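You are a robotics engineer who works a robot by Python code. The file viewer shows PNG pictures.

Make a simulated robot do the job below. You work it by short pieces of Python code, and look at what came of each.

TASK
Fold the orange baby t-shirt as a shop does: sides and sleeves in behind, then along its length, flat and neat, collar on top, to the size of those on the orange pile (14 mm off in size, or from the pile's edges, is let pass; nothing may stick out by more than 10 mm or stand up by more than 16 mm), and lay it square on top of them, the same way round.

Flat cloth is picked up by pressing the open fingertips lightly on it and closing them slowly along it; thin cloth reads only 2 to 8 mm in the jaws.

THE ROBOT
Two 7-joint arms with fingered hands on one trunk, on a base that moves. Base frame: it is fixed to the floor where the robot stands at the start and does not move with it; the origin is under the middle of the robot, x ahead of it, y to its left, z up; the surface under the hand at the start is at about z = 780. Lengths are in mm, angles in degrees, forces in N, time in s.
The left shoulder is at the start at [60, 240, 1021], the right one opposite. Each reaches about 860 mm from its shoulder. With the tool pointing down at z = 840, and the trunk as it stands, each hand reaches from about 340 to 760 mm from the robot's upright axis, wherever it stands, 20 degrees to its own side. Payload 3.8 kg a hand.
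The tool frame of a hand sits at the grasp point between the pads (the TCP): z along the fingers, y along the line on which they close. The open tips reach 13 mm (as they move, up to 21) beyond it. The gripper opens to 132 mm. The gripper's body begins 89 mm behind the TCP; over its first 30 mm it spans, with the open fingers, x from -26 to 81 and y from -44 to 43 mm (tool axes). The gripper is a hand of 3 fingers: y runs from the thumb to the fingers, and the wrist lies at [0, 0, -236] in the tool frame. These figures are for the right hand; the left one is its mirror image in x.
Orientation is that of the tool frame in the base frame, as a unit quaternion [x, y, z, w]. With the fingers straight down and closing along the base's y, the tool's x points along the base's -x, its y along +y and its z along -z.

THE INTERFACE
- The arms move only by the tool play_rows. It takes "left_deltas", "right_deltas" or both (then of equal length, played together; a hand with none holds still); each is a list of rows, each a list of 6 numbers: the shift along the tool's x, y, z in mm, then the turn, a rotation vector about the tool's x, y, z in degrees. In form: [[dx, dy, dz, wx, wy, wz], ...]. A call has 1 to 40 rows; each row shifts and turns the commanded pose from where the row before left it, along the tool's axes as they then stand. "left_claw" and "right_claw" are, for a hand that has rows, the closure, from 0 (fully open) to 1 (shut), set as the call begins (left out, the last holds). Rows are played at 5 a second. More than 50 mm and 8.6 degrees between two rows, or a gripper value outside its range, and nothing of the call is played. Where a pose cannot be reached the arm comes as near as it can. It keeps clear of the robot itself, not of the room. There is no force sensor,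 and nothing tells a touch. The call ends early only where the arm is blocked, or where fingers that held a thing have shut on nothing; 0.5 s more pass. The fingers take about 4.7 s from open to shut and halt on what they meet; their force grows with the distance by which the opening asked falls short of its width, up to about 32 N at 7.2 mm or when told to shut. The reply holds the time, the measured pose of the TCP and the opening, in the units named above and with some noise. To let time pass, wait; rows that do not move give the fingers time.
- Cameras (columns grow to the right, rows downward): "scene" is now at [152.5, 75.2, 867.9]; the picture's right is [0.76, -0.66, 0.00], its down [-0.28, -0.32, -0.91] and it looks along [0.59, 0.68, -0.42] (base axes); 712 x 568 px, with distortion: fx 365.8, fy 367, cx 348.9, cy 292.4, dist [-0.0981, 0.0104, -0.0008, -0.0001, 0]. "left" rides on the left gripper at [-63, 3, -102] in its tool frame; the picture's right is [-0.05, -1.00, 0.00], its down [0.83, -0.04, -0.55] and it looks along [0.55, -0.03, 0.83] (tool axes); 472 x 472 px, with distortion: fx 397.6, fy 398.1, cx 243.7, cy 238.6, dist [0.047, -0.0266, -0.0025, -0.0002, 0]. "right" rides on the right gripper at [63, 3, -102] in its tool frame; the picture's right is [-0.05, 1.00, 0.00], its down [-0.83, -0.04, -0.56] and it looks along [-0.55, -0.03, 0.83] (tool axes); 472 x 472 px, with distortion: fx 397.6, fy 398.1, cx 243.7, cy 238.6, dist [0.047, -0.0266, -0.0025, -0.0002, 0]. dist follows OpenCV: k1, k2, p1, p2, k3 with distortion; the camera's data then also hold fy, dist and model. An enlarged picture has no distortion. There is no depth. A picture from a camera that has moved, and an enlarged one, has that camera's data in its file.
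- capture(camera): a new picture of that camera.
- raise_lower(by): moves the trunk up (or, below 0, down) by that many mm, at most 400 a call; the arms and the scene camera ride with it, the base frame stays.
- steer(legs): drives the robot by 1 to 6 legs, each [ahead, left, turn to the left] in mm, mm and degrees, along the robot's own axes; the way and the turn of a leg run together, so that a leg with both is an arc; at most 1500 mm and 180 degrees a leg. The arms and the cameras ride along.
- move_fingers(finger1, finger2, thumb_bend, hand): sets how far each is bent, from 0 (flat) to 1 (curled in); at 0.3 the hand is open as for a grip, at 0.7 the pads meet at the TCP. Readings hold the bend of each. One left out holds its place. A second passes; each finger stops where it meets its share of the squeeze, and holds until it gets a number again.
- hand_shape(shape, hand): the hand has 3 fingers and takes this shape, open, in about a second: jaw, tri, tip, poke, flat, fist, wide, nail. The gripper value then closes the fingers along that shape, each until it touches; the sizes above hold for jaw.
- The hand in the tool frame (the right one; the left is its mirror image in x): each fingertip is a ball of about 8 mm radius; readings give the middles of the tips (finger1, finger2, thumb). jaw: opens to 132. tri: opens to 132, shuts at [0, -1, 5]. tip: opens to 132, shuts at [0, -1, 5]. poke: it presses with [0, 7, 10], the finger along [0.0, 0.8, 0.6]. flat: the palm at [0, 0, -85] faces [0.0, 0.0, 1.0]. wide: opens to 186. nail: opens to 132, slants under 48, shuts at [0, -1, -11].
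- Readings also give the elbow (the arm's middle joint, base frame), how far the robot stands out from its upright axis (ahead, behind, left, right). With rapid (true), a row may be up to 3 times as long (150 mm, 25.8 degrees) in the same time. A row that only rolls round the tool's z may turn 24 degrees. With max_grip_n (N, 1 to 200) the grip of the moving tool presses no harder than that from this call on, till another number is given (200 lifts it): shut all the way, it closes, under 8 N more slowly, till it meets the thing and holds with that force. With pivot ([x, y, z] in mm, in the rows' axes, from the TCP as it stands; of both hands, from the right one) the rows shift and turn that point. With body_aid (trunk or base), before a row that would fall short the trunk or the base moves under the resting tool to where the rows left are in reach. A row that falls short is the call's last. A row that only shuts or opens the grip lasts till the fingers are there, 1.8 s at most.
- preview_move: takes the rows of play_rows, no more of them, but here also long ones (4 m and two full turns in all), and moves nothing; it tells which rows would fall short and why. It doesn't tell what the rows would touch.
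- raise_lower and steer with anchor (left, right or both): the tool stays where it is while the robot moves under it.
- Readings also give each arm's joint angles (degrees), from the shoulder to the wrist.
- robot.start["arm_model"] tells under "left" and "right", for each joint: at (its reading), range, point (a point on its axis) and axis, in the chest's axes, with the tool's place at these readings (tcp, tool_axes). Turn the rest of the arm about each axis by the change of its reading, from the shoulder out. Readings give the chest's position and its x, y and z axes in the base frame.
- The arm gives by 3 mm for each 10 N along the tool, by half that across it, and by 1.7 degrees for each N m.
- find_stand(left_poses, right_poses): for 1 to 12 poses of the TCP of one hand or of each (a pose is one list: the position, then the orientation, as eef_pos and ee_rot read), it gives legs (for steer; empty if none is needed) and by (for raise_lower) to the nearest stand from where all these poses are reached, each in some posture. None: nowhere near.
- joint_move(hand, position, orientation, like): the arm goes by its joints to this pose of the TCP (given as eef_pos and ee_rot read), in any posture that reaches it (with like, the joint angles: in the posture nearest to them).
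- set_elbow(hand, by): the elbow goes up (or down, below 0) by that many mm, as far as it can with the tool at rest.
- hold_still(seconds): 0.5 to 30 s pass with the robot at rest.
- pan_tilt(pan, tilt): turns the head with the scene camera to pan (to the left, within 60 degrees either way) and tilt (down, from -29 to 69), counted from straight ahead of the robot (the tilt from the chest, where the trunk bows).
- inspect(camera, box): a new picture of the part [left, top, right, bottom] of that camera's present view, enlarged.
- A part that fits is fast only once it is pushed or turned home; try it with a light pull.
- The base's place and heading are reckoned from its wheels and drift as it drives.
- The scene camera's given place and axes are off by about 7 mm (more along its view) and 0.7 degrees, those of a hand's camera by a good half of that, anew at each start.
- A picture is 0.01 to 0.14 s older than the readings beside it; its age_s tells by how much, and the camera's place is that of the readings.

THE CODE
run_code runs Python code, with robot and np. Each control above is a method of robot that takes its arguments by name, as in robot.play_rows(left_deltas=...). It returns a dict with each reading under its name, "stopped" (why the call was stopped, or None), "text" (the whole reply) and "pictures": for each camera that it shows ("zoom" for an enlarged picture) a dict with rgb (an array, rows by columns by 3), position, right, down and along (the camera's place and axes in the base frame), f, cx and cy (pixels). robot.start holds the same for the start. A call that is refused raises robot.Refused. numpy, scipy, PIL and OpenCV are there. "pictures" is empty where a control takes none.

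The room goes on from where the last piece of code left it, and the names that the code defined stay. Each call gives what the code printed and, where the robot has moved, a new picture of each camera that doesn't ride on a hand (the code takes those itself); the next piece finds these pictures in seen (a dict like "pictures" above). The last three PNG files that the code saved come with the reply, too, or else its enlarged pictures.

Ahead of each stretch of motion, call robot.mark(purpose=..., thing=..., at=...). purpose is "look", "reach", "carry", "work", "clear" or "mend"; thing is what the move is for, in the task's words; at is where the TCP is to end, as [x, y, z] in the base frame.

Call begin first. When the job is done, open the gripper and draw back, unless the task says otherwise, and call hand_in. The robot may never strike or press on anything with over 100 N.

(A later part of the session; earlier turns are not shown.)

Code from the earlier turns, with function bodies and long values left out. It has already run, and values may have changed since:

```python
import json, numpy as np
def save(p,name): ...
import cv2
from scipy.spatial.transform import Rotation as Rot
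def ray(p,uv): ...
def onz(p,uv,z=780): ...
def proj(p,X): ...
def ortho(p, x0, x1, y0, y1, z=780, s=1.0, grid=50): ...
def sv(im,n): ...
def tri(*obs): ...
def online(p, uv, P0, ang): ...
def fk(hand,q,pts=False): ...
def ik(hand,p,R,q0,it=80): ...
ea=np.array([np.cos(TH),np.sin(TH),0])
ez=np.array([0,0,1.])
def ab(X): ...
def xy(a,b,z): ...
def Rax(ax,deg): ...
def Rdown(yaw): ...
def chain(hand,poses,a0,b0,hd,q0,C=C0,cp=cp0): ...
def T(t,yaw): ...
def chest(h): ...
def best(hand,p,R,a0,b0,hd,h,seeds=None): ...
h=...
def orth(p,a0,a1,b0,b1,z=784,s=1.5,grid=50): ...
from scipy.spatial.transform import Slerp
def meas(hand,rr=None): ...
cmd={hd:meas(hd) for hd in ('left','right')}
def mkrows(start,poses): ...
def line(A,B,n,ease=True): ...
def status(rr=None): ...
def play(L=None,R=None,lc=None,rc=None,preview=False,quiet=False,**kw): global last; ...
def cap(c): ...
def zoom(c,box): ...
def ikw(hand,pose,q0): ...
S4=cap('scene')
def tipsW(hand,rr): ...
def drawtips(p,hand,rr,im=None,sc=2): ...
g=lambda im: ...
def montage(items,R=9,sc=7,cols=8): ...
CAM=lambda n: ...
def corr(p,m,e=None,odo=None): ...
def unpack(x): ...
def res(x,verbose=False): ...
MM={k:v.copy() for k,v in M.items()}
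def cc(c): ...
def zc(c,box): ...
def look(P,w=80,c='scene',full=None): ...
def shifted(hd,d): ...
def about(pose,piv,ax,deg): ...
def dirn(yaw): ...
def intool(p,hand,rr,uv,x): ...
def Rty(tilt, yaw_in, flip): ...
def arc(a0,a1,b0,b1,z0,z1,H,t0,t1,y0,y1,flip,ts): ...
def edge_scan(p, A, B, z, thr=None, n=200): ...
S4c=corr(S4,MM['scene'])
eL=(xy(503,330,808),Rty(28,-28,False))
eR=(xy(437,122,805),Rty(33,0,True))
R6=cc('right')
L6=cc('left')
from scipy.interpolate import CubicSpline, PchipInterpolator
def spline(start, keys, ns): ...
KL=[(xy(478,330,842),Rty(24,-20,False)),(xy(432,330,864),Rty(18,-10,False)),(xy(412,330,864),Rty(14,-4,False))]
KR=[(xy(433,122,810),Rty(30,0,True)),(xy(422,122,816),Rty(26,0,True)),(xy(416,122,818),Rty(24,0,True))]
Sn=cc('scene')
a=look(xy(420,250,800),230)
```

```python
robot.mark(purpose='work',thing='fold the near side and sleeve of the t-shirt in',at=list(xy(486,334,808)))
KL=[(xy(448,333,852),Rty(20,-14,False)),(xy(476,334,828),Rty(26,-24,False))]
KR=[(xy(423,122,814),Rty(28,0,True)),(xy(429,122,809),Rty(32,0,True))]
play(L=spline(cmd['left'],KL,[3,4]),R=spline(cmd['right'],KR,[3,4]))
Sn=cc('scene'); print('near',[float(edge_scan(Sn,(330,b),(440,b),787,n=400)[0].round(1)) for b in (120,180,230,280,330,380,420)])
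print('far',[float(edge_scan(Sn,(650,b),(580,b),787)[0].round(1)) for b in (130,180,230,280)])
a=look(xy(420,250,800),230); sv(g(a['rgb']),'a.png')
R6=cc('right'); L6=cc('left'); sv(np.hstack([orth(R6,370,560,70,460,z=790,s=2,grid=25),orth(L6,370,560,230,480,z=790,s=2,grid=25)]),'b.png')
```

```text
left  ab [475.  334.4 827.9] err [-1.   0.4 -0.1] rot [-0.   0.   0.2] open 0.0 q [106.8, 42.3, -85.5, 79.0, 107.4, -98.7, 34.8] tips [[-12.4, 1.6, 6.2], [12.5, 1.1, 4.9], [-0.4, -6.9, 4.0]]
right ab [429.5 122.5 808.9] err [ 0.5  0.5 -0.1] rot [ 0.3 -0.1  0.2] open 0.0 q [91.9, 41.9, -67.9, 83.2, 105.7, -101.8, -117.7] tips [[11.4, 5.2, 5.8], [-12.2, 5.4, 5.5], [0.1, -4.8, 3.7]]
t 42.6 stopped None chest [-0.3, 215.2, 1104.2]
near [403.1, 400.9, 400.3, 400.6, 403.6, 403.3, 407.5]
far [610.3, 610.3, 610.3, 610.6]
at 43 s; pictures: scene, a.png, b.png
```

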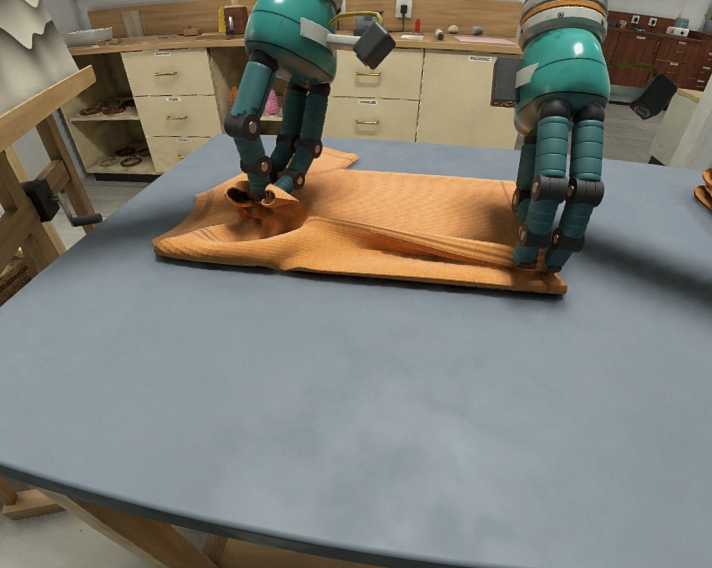

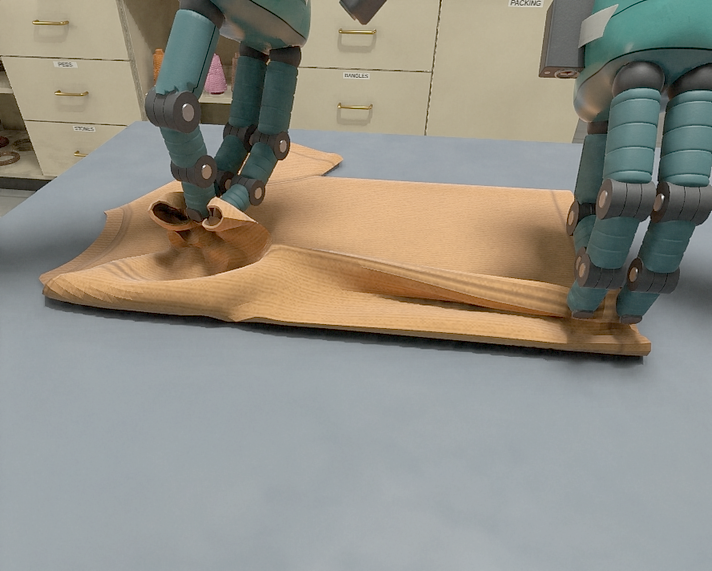

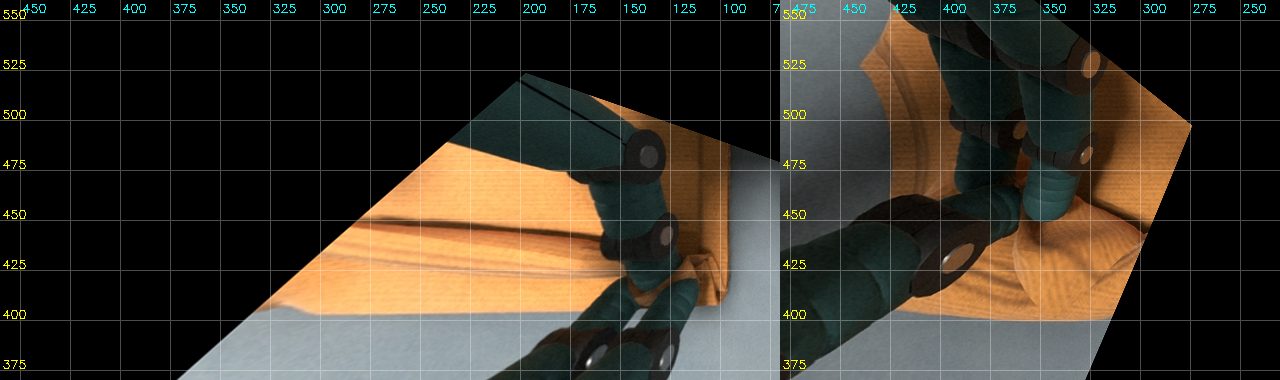

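```python
eL=(xy(485,333,809),Rty(28,-28,False)); eR=(xy(432,122,806),Rty(33,0,True))
play(L=line(cmd['left'],eL,3),R=line(cmd['right'],eR,3),quiet=True)
robot.mark(purpose='clear',thing='near side and sleeve of the t-shirt',at=list(xy(470,122,812)))
dL=dirn(-28)
KL=[(eL[0]+dL*14+ez*4,Rty(22,-28,False)),(eL[0]+dL*30+ez*4,Rty(14,-28,False))]
KR=[(eR[0]+ea*14+ez*6,Rty(25,0,True)),(eR[0]+ea*28+ez*5,Rty(14,0,True))]
play(L=spline(cmd['left'],KL,[5,3]),R=spline(cmd['right'],KR,[5,3]),lc=0.8,rc=0.8)
a=look(xy(420,250,800),230); sv(g(a['rgb']),'a.png')
R6=cc('right'); L6=cc('left'); sv(np.hstack([g(R6['rgb']),g(L6['rgb'])]),'b.png')
```

```text
left  ab [510.8 319.5 813.6] err [-0.6  0.6  0.6] rot [0.1 0.1 0.1] open 27.5 q [107.1, 43.3, -85.8, 81.5, 100.2, -89.2, 32.1] tips [[-12.5, 21.5, 4.5], [11.7, 21.0, 5.5], [-0.2, -23.1, 4.3]]
right ab [460.8 121.9 810.8] err [ 0.8 -0.1 -0.2] rot [ 0.  -0.1  0.1] open 25.5 q [94.1, 46.9, -68.8, 95.0, 93.7, -93.2, -111.8] tips [[12.3, 21.0, 5.0], [-11.6, 20.5, 5.7], [-0.1, -23.4, 3.5]]
t 46.0 stopped None chest [-0.4, 215.1, 1104.0]
at 46 s; pictures: scene, a.png, b.png
```

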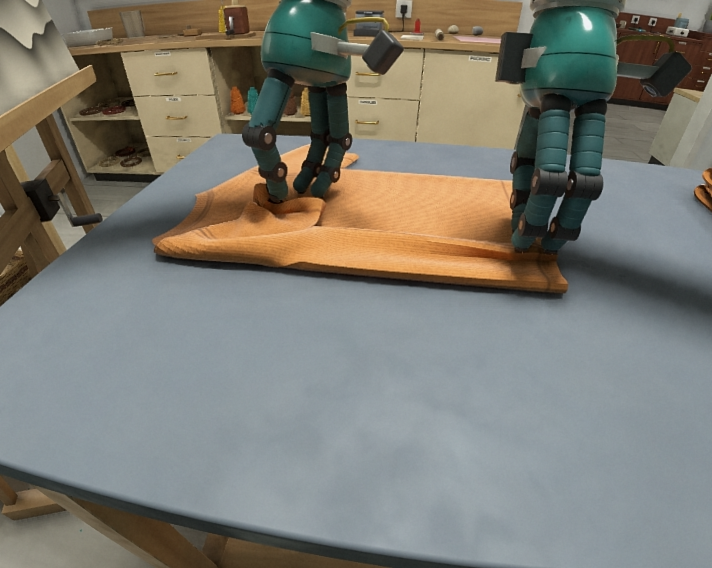

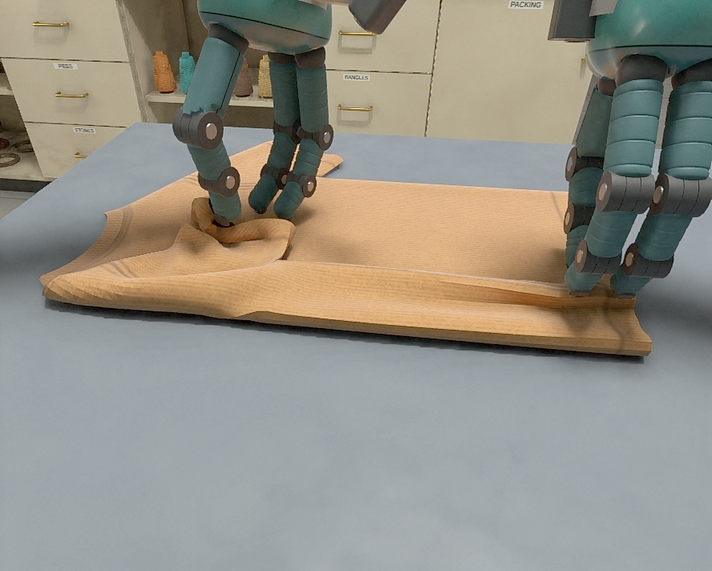

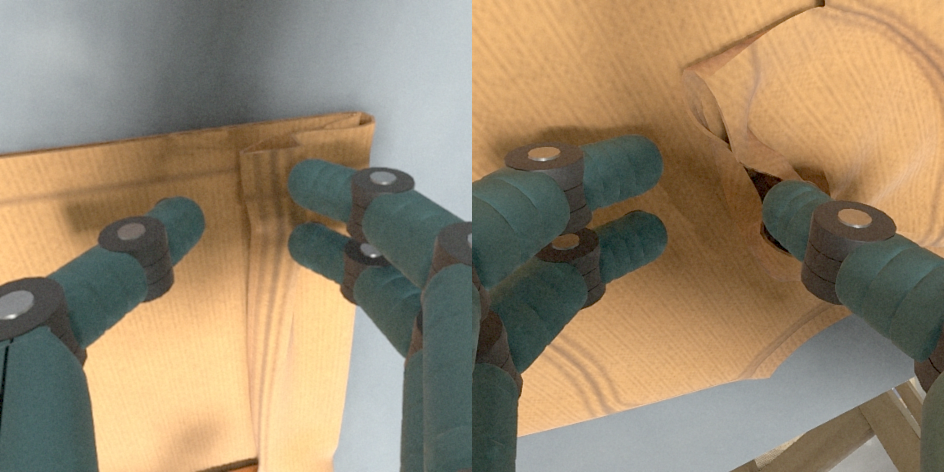

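```python
robot.mark(purpose='work',thing='smooth the near sleeve of the t-shirt flat',at=list(xy(553,297,812)))
p0=cmd['left'][0].copy(); p0[2]=0; q0=cmd['right'][0].copy(); q0[2]=0
KL=[(p0+dL*14+ez*810,Rty(4,-28,False)),(p0+dL*30+ez*808.5,Rty(-4,-28,False)),(p0+dL*46+ez*809,Rty(-6,-28,False))]
KR=[(q0+ea*8+ez*808,Rty(4,0,True)),(q0+ea*18+ez*806,Rty(-2,0,True)),(q0+ea*30+ez*808,Rty(-4,0,True))]
play(L=spline(cmd['left'],KL,[3,3,3]),R=spline(cmd['right'],KR,[3,3,3]))
a=look(xy(420,250,800),230); sv(g(a['rgb']),'a.png')
R6=cc('right'); L6=cc('left'); sv(np.hstack([g(R6['rgb']),g(L6['rgb'])]),'b.png')
```

```text
left  ab [551.7 298.2 808.6] err [-0.4  0.9 -0.4] rot [0.2 0.2 0.1] open 27.5 q [104.8, 48.6, -83.6, 91.8, 86.1, -73.6, 38.9] tips [[-12.5, 21.5, 4.5], [11.7, 21.0, 5.5], [-0.2, -23.1, 4.3]]
right ab [490.3 122.3 808. ] err [0.3 0.3 0. ] rot [ 0.2 -0.  -0.1] open 25.5 q [93.8, 50.2, -70.2, 105.9, 77.3, -86.4, -103.6] tips [[12.3, 21.0, 5.0], [-11.6, 20.5, 5.7], [-0.1, -23.4, 3.5]]
t 48.2 stopped None chest [-0.2, 215.1, 1104.0]
at 48 s; pictures: scene, a.png, b.png
```

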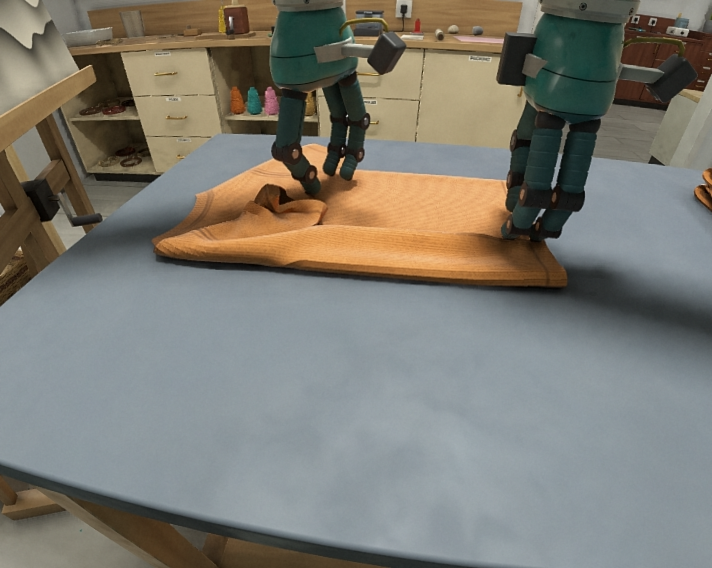

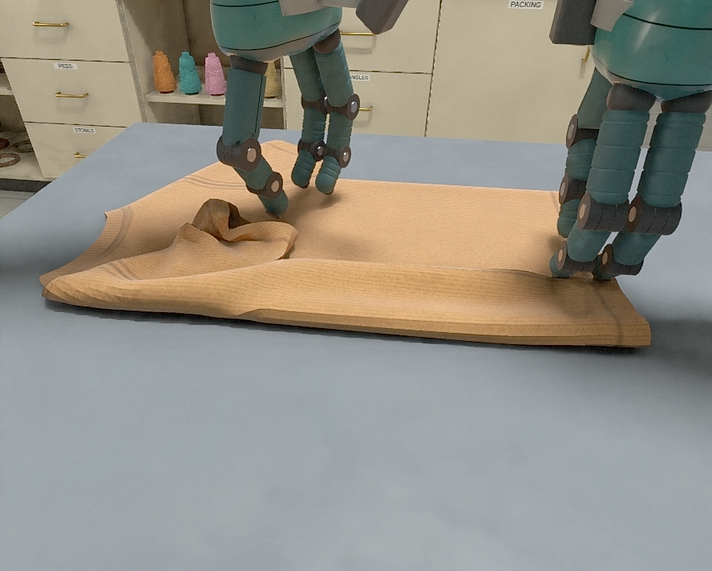

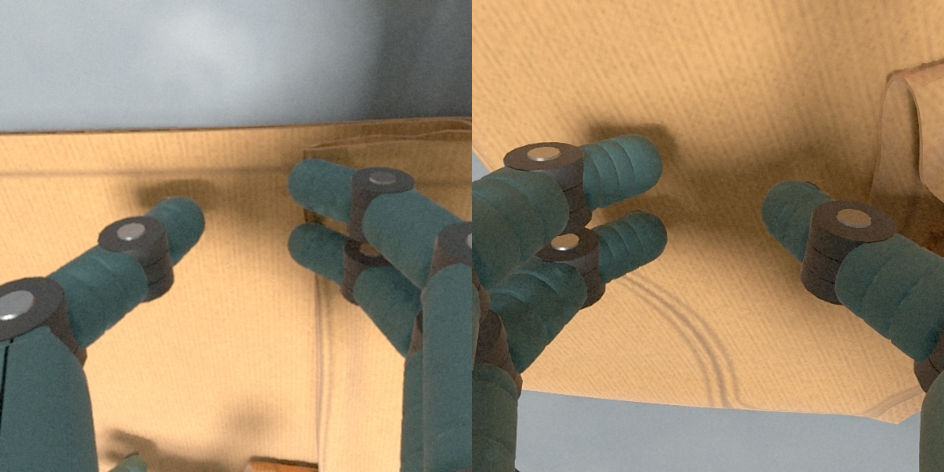

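```python
robot.mark(purpose='clear',thing='near side and sleeve of the t-shirt',at=list(xy(520,290,890)))
play(L=line(cmd['left'],(xy(520,295,890),Rdown(-10)),7),R=line(cmd['right'],(xy(540,122,890),Rdown(180)),7))
a=look(xy(480,350,795),75); sv(g(a['rgb']),'a.png')
R7=cc('right'); L7=cc('left'); sv(np.hstack([g(R7['rgb']),g(L7['rgb'])]),'b.png')
Sn=cc('scene'); print('near',[float(edge_scan(Sn,(330,b),(440,b),787,n=400)[0].round(1)) for b in (120,180,230,280,330,380,420)])
print('far',[float(edge_scan(Sn,(650,b),(580,b),787)[0].round(1)) for b in (130,180,230,280)])
sv(orth(L7,380,640,220,480,z=792,s=3,grid=25),'c.png')
```

```text
left  ab [518.9 295.8 890.4] err [-1.1  0.8  0.4] rot [-0.1  0.1 -0.2] open 27.5 q [112.3, 50.6, -80.3, 95.0, 96.7, -84.8, 58.1] tips [[-12.5, 21.5, 4.5], [11.7, 21.0, 5.5], [-0.2, -23.1, 4.3]]
right ab [540.3 121.8 890.3] err [ 0.3 -0.2  0.3] rot [ 0.3  0.2 -0. ] open 25.5 q [103.0, 48.0, -66.4, 90.2, 89.0, -94.1, -115.3] tips [[12.3, 21.0, 5.0], [-11.6, 20.5, 5.7], [-0.1, -23.4, 3.5]]
t 50.1 stopped None chest [-0.6, 215.1, 1104.4]
near [406.4, 404.4, 404.2, 403.3, 404.7, 403.3, 406.9]
far [610.3, 609.9, 610.6, 610.3]
at 50 s; pictures: scene, a.png, b.png, c.png
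```

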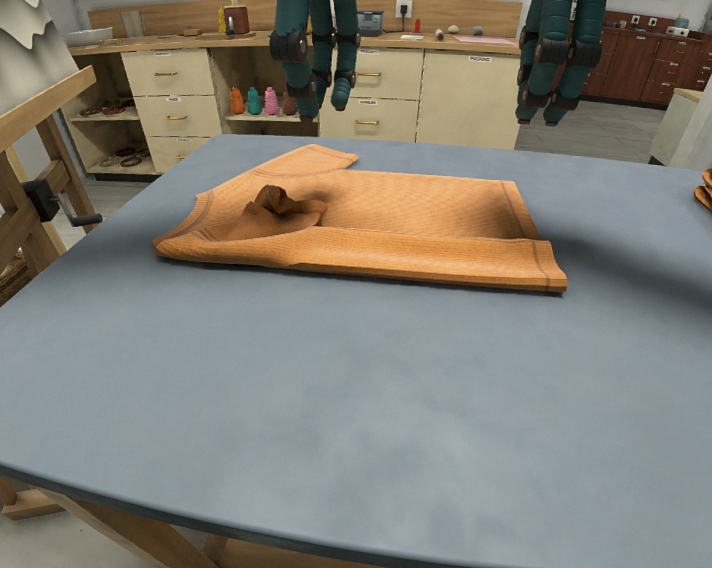

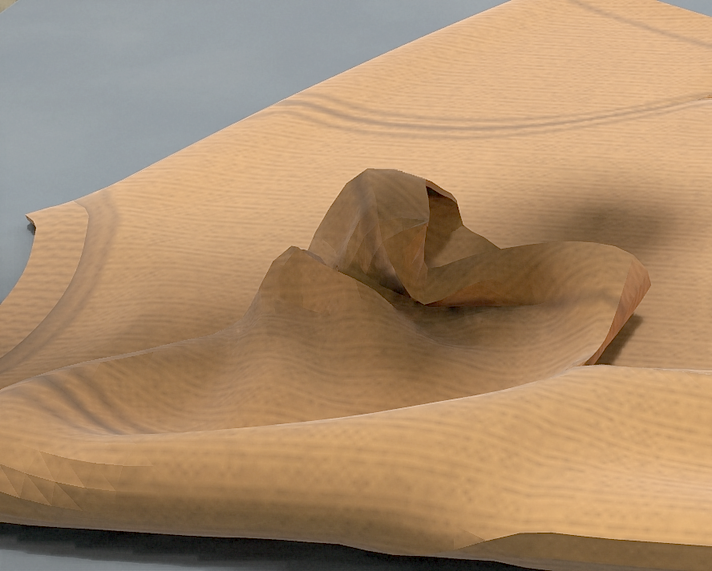

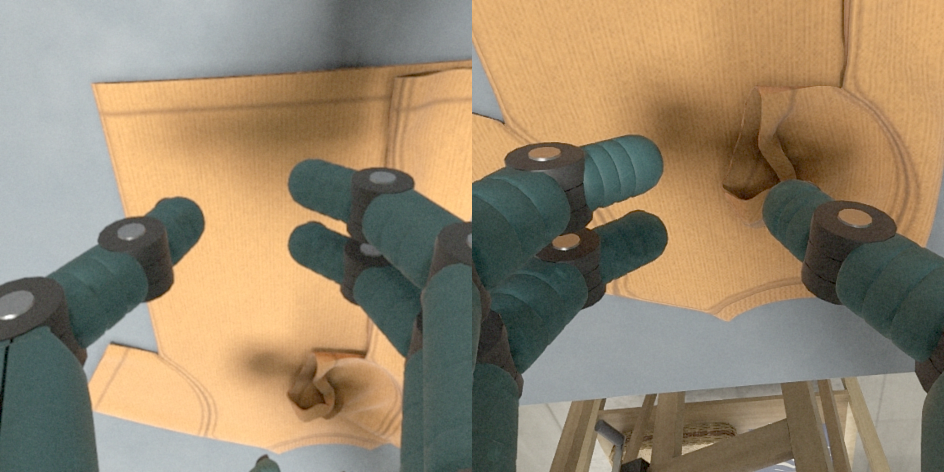

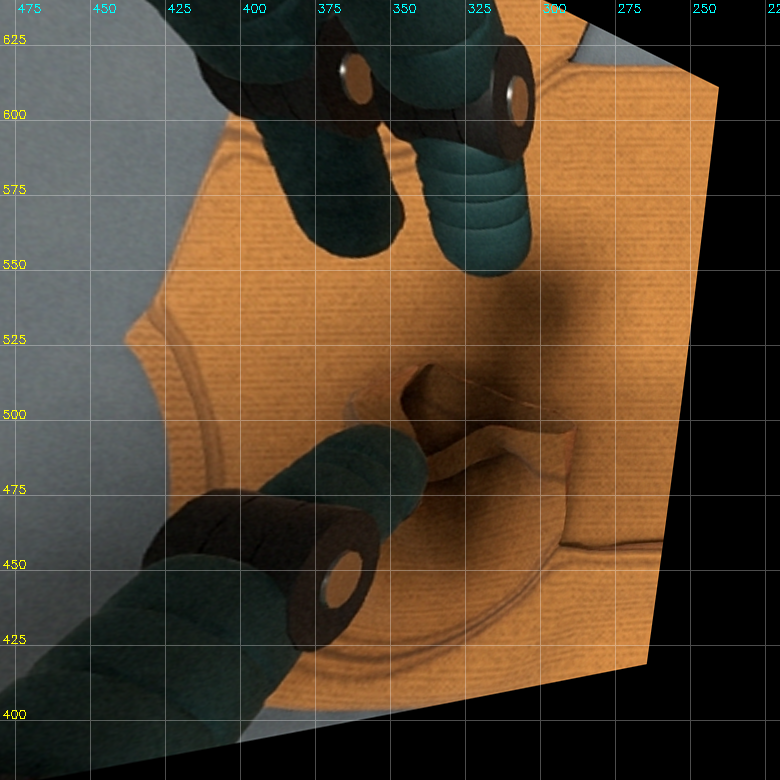

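```python
zr=look(xy(490,335,800),52,'right'); zl=look(xy(490,330,800),85,'left'); zs=look(xy(490,345,800),55)
up=lambda im,s:cv2.resize(im,None,fx=s,fy=s,interpolation=cv2.INTER_CUBIC)
sv(up(zr['rgb'],2),'a.png'); sv(up(g(zl['rgb']),2),'b.png'); sv(g(zs['rgb']),'c.png')
```

```text
at 50 s; pictures: a.png, b.png, c.png
```

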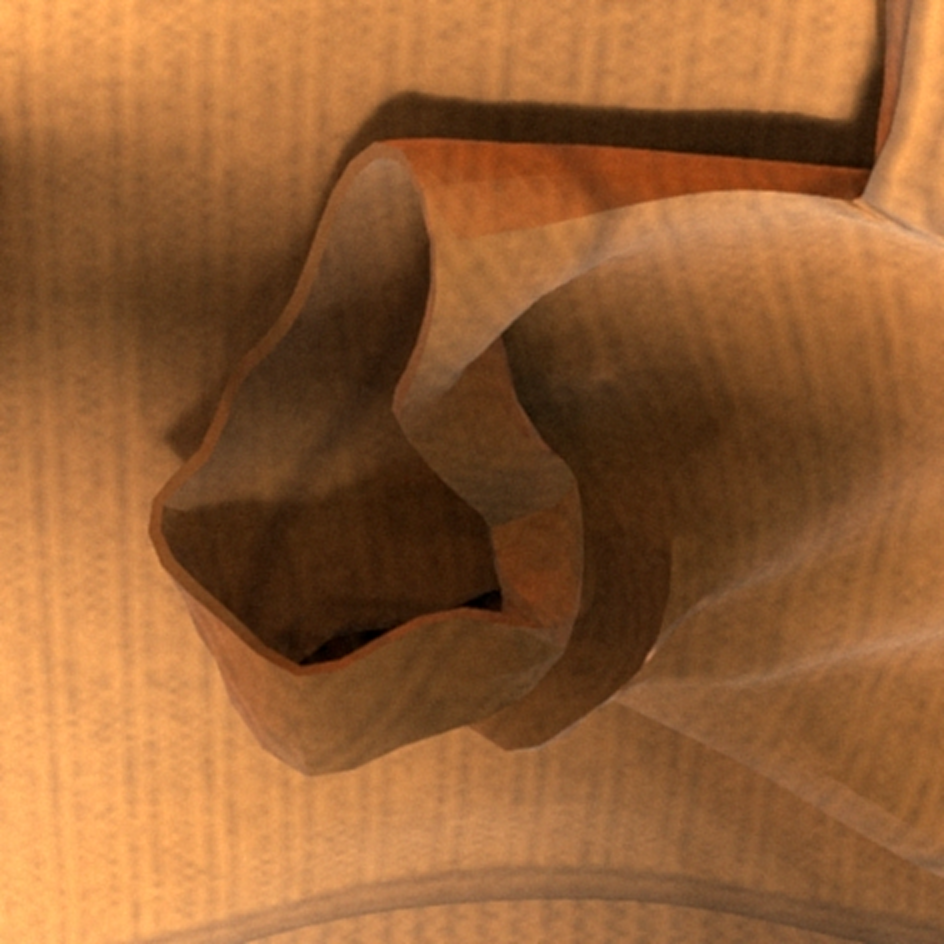

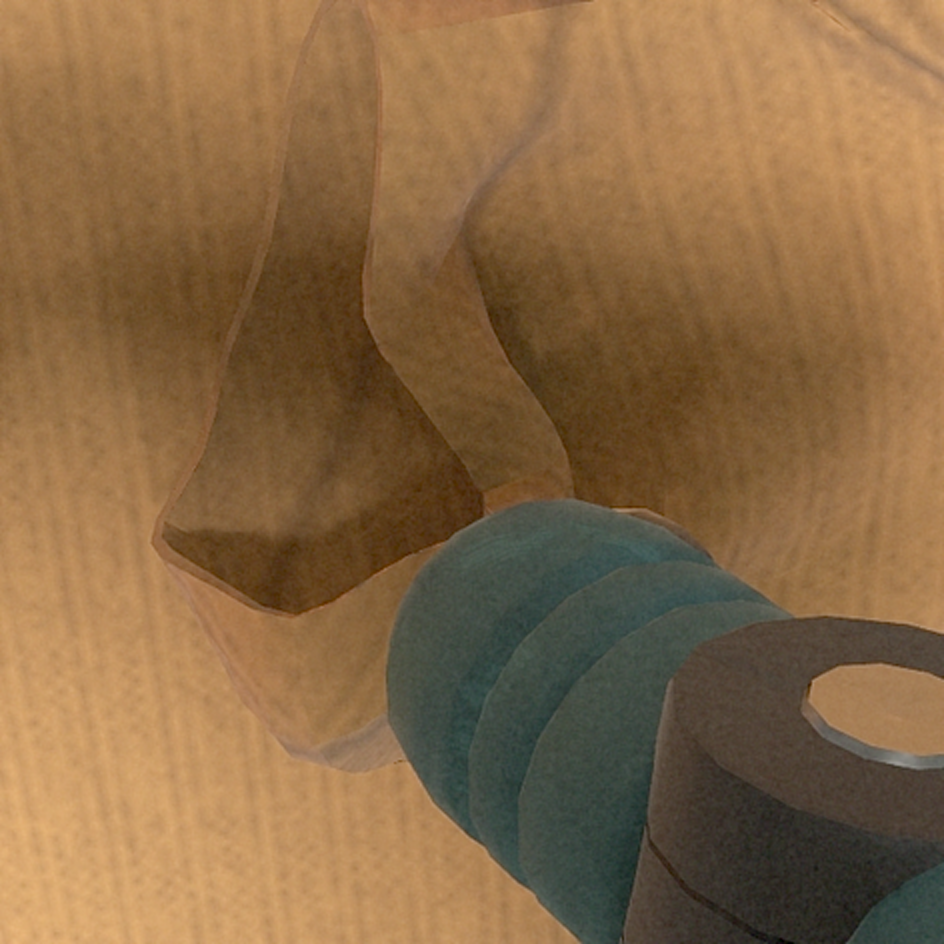

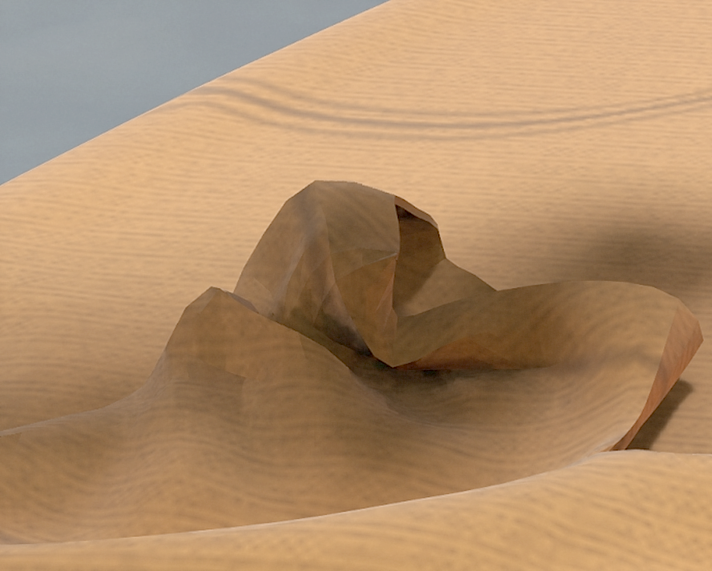

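```python
for nm,o in {'P1':[(zr,h(152,520)),(zl,h(156,535)),(zs,(438,228))],'P2':[(zr,h(302,670)),(zl,h(295,614)),(zs,(395,196))],'P3':[(zr,h(310,775)),(zs,(318,181))],
 'P4':[(zr,h(500,620)),(zs,(395,255))],'P4b':[(zr,h(492,525)),(zl,h(484,490)),(zs,(397,318))],'P5':[(zr,h(395,405)),(zl,h(365,310))],'low':[(zr,h(385,143)),(zs,(701,335))],'hump':[(zr,h(515,750)),(zs,(213,288))],'pit':[(zr,h(868,195)),(zs,(615,450))]}.items():
    t=tri(*o); print(nm,ab(t[0]),t[1])
sv(orth(R7,380,730,70,500,z=788,s=2,grid=25),'a.png')
```

```text
Traceback (most recent call last):
  File "code38", line 1, in <module>
    for nm,o in {'P1':[(zr,h(152,520)),(zl,h(156,535)),(zs,(438,228))],'P2':[(zr,h(302,670)),(zl,h(295,614)),(zs,(395,196))],'P3':[(zr,h(310,775)),(zs,(318,181))],
                           ~^^^^^^^^^
TypeError: 'int' object is not callable
at 50 s; pictures: none, as the robot has not moved
```

```python
h2=lambda u,v:((u+.5)/2-.5,(v+.5)/2-.5)
for nm,o in {'P1':[(zr,h2(152,520)),(zl,h2(156,535)),(zs,(438,228))],'P2':[(zr,h2(302,670)),(zl,h2(295,614)),(zs,(395,196))],'P3':[(zr,h2(310,775)),(zs,(318,181))],
 'P4':[(zr,h2(500,620)),(zs,(395,255))],'P4b':[(zr,h2(492,525)),(zl,h2(484,490)),(zs,(397,318))],'P5':[(zr,h2(395,405)),(zl,h2(365,310))],'low':[(zr,h2(385,143)),(zs,(701,335))],'hump':[(zr,h2(515,750)),(zs,(213,288))],'pit':[(zr,h2(868,195)),(zs,(615,450))]}.items():
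    t=tri(*o); print(nm,ab(t[0]),t[1])
sv(orth(R7,380,730,70,500,z=788,s=2,grid=25),'a.png')
```

```text
P1 [518.3 338.7 798. ] [2.7, 4.7, 2.8]
P2 [506.4 341.8 809.6] [3.8, 4.1, 2.2]
P3 [505.2 356.3 812.2] [2.4, 2.4]
P4 [488.9 339.6 808.8] [2.2, 2.2]
P4b [488.  337.2 799. ] [4.1, 4.4, 2.4]
P5 [499.7 308.5 812.1] [0.3, 0.3]
low [498.4 296.1 793.8] [1.8, 1.8]
hump [485.  367.3 803.7] [2.5, 2.5]
pit [458.8 300.6 796.7] [2.3, 2.3]
at 50 s; pictures: a.png
```

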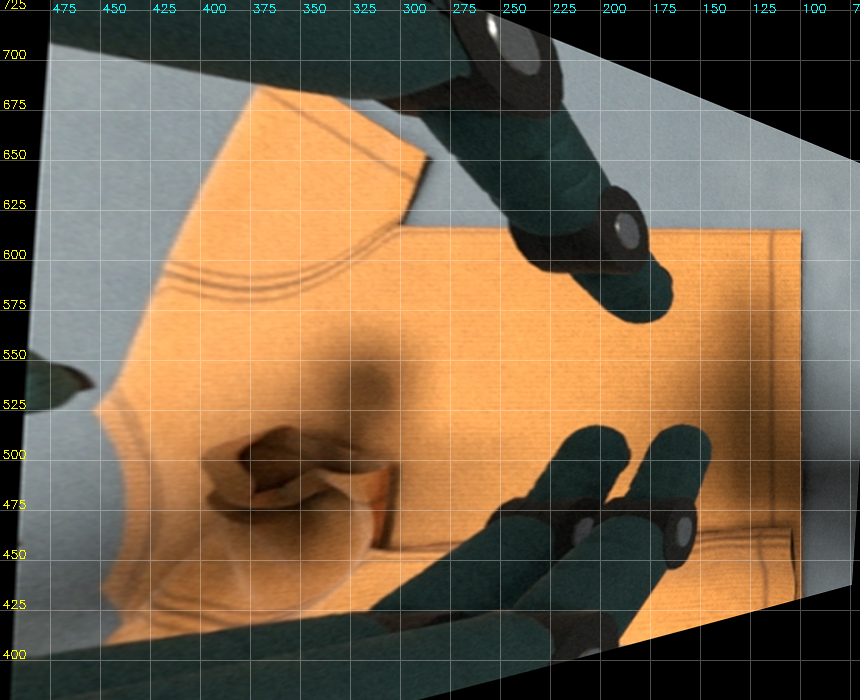

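```python
robot.mark(purpose='mend',thing='smooth the near sleeve of the t-shirt flat',at=list(xy(558,348,807)))
K=[(xy(462,345,845),Rdown(-5)),(xy(452,358,812),Rdown(-5))]
play(L=spline(cmd['left'],K,[5,3]),lc=1,quiet=True)
K=[(xy(465,356,806.5),Rdown(-5)),(xy(510,351,806),Rdown(-5)),(xy(556,348,806.5),Rdown(-5))]
play(L=line(cmd['left'],K[0],2,False)+line(K[0],K[1],6,False)+line(K[1],K[2],6,False))
a=look(xy(490,350,795),110); sv(g(a['rgb']),'a.png')
R8=cc('right'); L8=cc('left'); sv(np.hstack([g(R8['rgb']),g(L8['rgb'])]),'b.png')
zr=look(xy(490,335,800),80,'right'); sv(up(zr['rgb'],1.5),'c.png')
def edges():
    Sn=cc('scene'); print('near',[float(edge_scan(Sn,(330,b),(440,b),787,n=400)[0].round(1)) for b in (120,180,230,280,330,380,420)])
    print('far',[float(edge_scan(Sn,(650,b),(520,b),787,n=400)[0].round(1)) for b in (130,180,230,280)])
edges()
```

```text
left  ab [555.4 348.8 806.7] err [-0.6  0.8  0.2] rot [-0.2 -0.1 -0.2] open 0.0 q [103.7, 52.0, -83.8, 87.9, 91.0, -77.0, 53.1] tips [[-12.1, -1.4, 2.7], [11.5, -3.6, 2.2], [0.0, 0.3, -0.4]]
right ab [540.3 121.8 890.2] err [ 0.3 -0.2  0.2] rot [ 0.3  0.1 -0. ] open 25.5 q [102.9, 48.0, -66.5, 90.3, 88.9, -94.0, -115.2] tips [[12.3, 21.0, 5.0], [-11.6, 20.5, 5.7], [-0.1, -23.4, 3.5]]
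t 55.4 stopped None chest [-0.7, 215.1, 1104.9]
near [405.5, 404.2, 404.7, 405.5, 410.5, 411.1, 413.5]
far [609.6, 610.6, 610.6, 611.2]
at 55 s; pictures: scene, a.png, b.png, c.png
```

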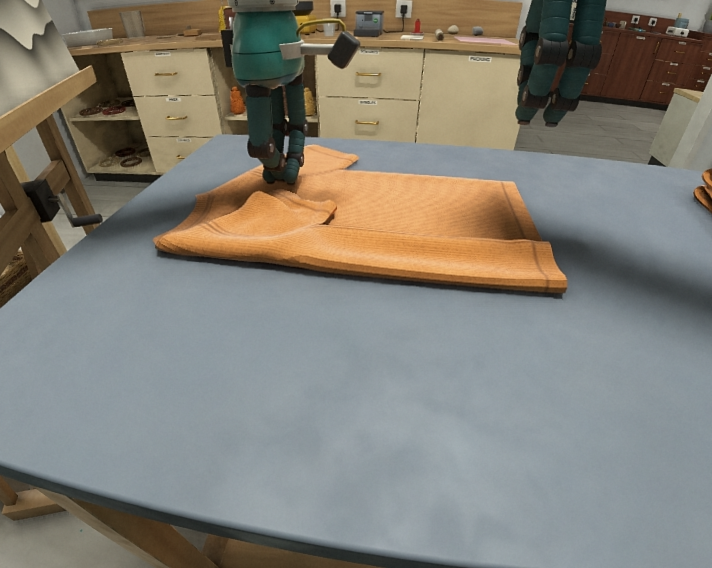

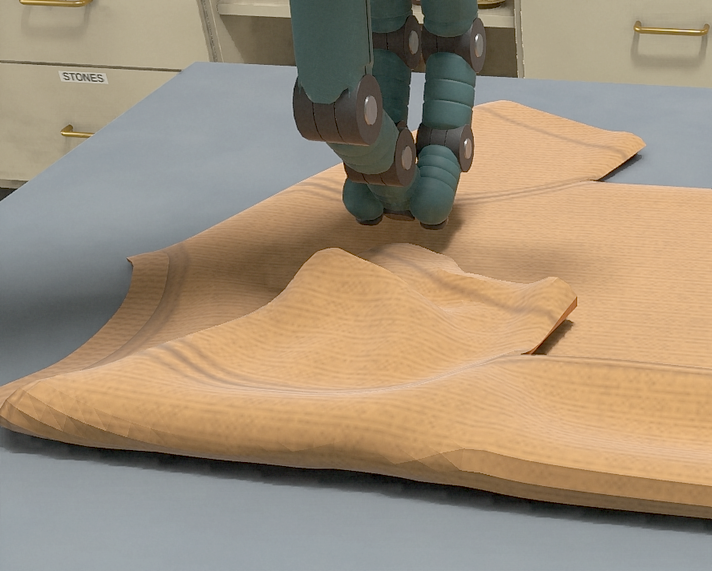

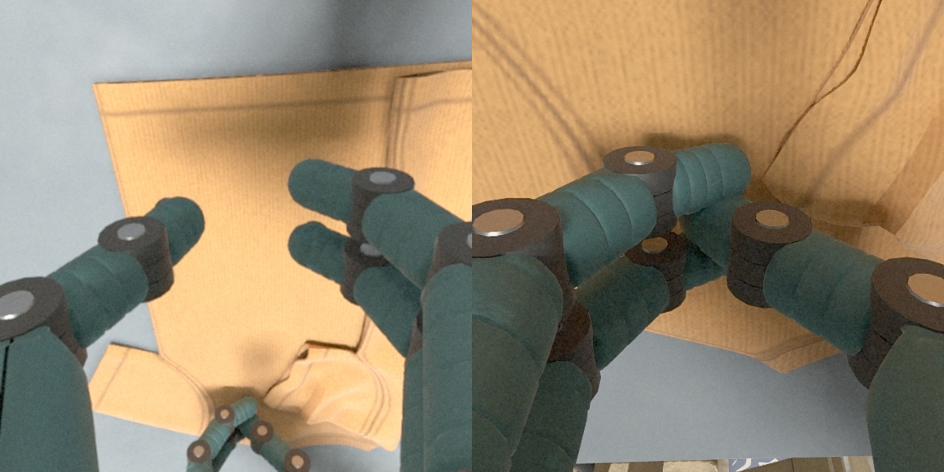

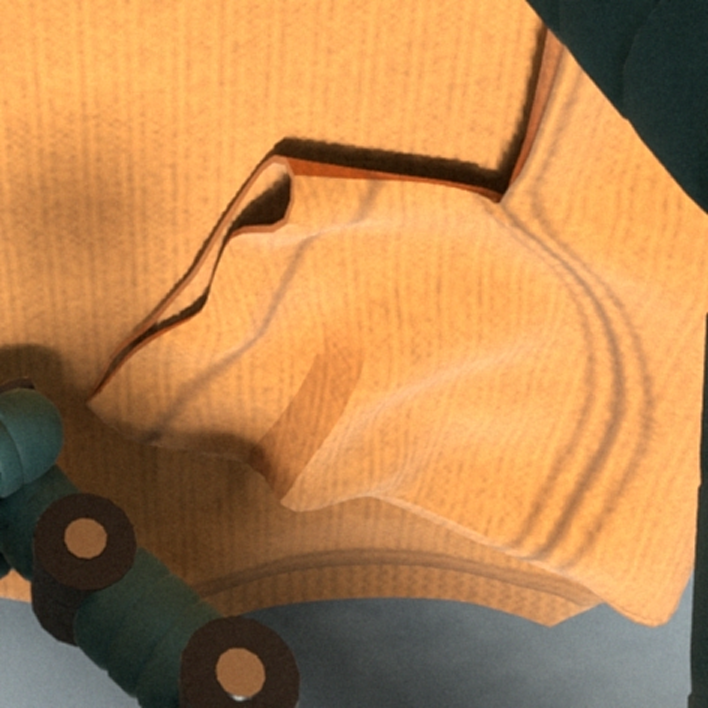

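```python
h15=lambda u,v:((u+.5)/1.5-.5,(v+.5)/1.5-.5)
for nm,o in {'hump':[(zr,h15(292,510)),(a,(325,249))],'low':[(zr,h15(280,158)),(a,(577,298))],'pit':[(zr,h15(502,200)),(a,(528,354))],'shoulder':[(zr,h15(662,624)),(a,(8,400))],'neckN':[(zr,h15(553,626)),(a,(-8,392))]}.items():
    t=tri(*o); print(nm,ab(t[0]),t[1])
print('tip',ab(onz(zr,h15(90,403),790)))
b=look(xy(430,400,790),80); sv(g(b['rgb']),'a.png')
sv(orth(zr,390,570,270,480,z=792,s=4,grid=25),'b.png')
```

```text
hump [500.5 366.6 807.1] [2.6, 2.6]
low [503.7 287.4 793.5] [1.4, 1.4]
pit [466.2 295.8 795.5] [2.7, 2.7]
shoulder [419.9 429.1 797. ] [3.0, 3.0]
neckN [437.6 448.4 786.8] [2.9, 2.9]
tip [[537.5 361.5 790. ]]
at 55 s; pictures: a.png, b.png
```

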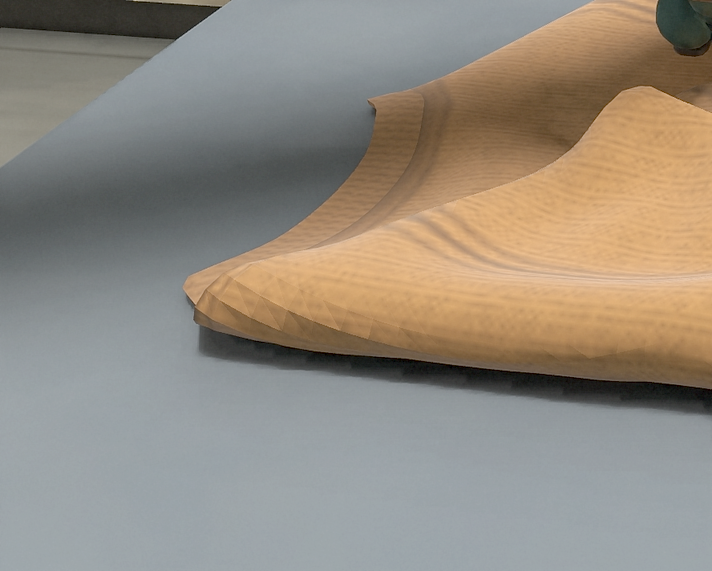

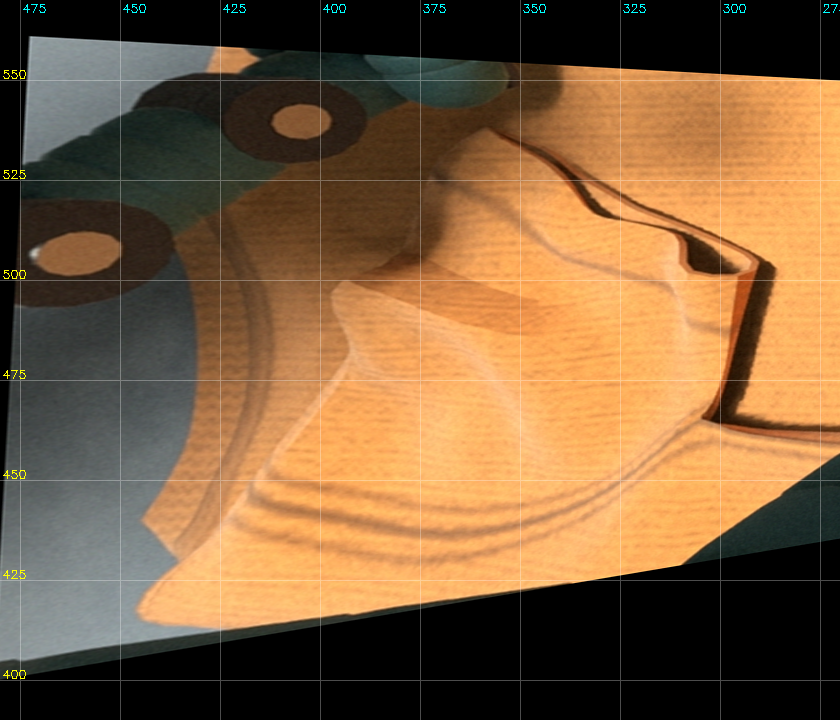

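```python
robot.mark(purpose='mend',thing='smooth the near sleeve of the t-shirt flat',at=list(xy(486,362,803)))
K=[(xy(530,352,820),Rdown(-12)),(xy(506,355,816),Rdown(-18)),(xy(498,357,804),Rdown(-20))]
play(L=spline(cmd['left'],K,[3,3,3])+line(K[-1],(xy(484,361,803),Rdown(-20)),4,False))
a=look(xy(470,350,795),110); sv(g(a['rgb']),'a.png')
zr=look(xy(490,335,800),80,'right'); sv(up(zr['rgb'],1.5),'c.png'); edges()
```

```text
left  ab [483.3 361.2 803.5] err [-0.7  0.2  0.5] rot [0.  0.2 0.1] open 0.0 q [102.3, 59.9, -85.1, 106.8, 88.0, -75.5, 49.6] tips [[-12.2, -6.5, 2.3], [12.3, -6.1, 2.1], [0.3, 3.3, -0.1]]
right ab [540.2 121.7 890.1] err [ 0.2 -0.3  0.1] rot [ 0.3  0.2 -0. ] open 25.5 q [102.8, 48.0, -66.5, 90.2, 88.9, -94.0, -115.3] tips [[12.3, 21.0, 5.0], [-11.6, 20.5, 5.7], [-0.1, -23.4, 3.5]]
t 58.5 stopped None chest [-0.6, 215.0, 1105.2]
near [405.5, 404.4, 403.3, 402.2, 404.7, 401.1, 402.5]
far [610.6, 608.9, 608.0, 607.3]
at 59 s; pictures: scene, a.png, c.png
```

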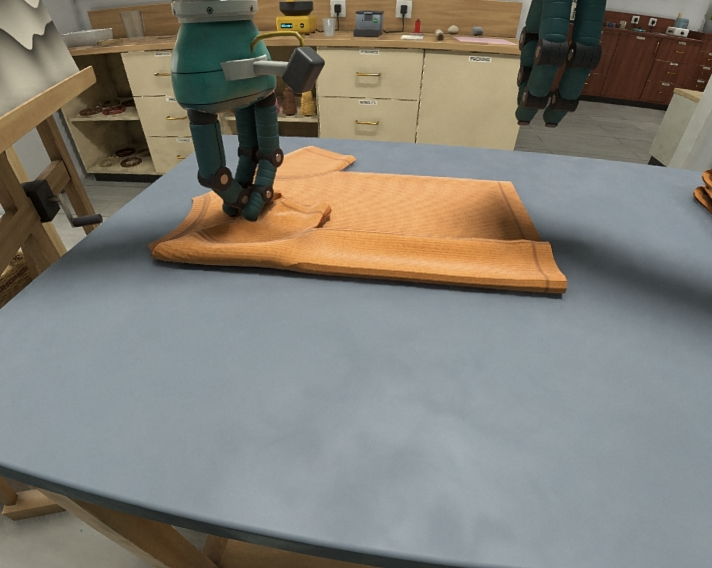

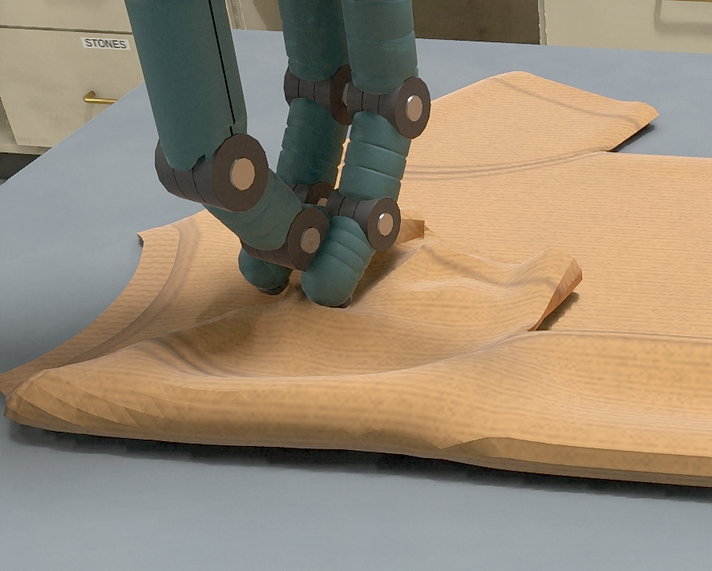

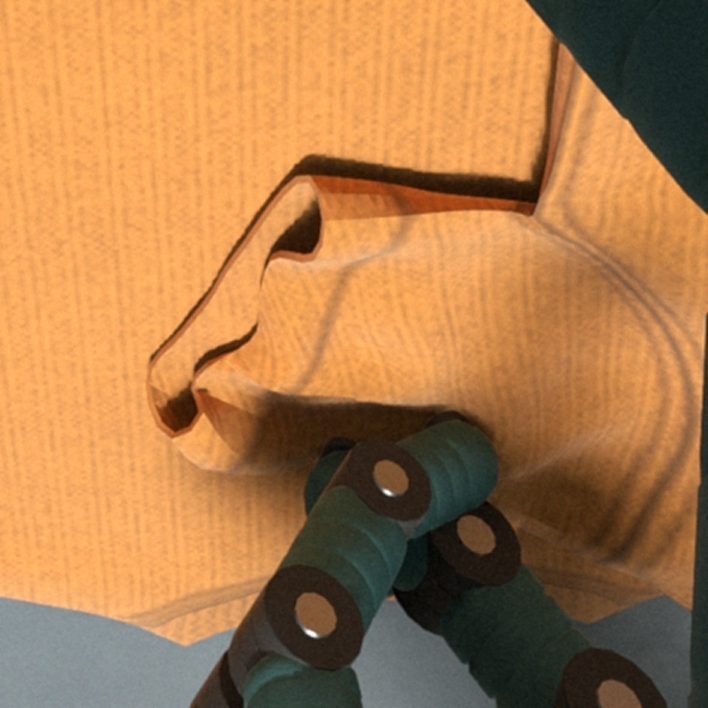

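```python
robot.mark(purpose='reach',thing='far sleeve and far hem corner of the t-shirt',at=list(xy(655,322,860)))
K=[(xy(486,361,825),Rdown(-20)),(xy(540,325,880),Rdown(-25))]
play(L=spline(cmd['left'],K,[2,4]),R=line(cmd['right'],(xy(570,122,885),Rdown(180)),6),lc=0.8)
a=look(xy(470,350,795),110); sv(g(a['rgb']),'a.png')
R9=cc('right'); L9=cc('left'); sv(np.hstack([g(R9['rgb']),g(L9['rgb'])]),'b.png')
sv(np.hstack([orth(R9,380,730,70,500,z=787,s=1.6,grid=25),orth(L9,380,730,200,500,z=787,s=1.6,grid=25)]),'c.png'); edges()
```

```text
left  ab [539.4 325.6 880.9] err [-0.6  0.6  0.9] rot [0.1 0.3 0. ] open 26.9 q [111.4, 53.1, -81.8, 91.9, 96.8, -83.7, 37.6] tips [[-11.8, 20.7, 5.4], [11.9, 21.7, 5.1], [0.2, -20.7, 4.1]]
right ab [570.6 121.7 884.6] err [ 0.6 -0.3 -0.4] rot [ 0.3  0.2 -0. ] open 25.5 q [103.7, 45.1, -66.8, 81.6, 87.9, -93.8, -120.9] tips [[12.3, 21.0, 5.0], [-11.6, 20.5, 5.7], [-0.1, -23.4, 3.5]]
t 60.5 stopped None chest [-0.1, 214.9, 1103.8]
near [405.5, 404.2, 403.6, 402.0, 403.9, 401.1, 402.2]
far [610.3, 609.3, 608.3, 607.3]
at 61 s; pictures: scene, a.png, b.png, c.png
```

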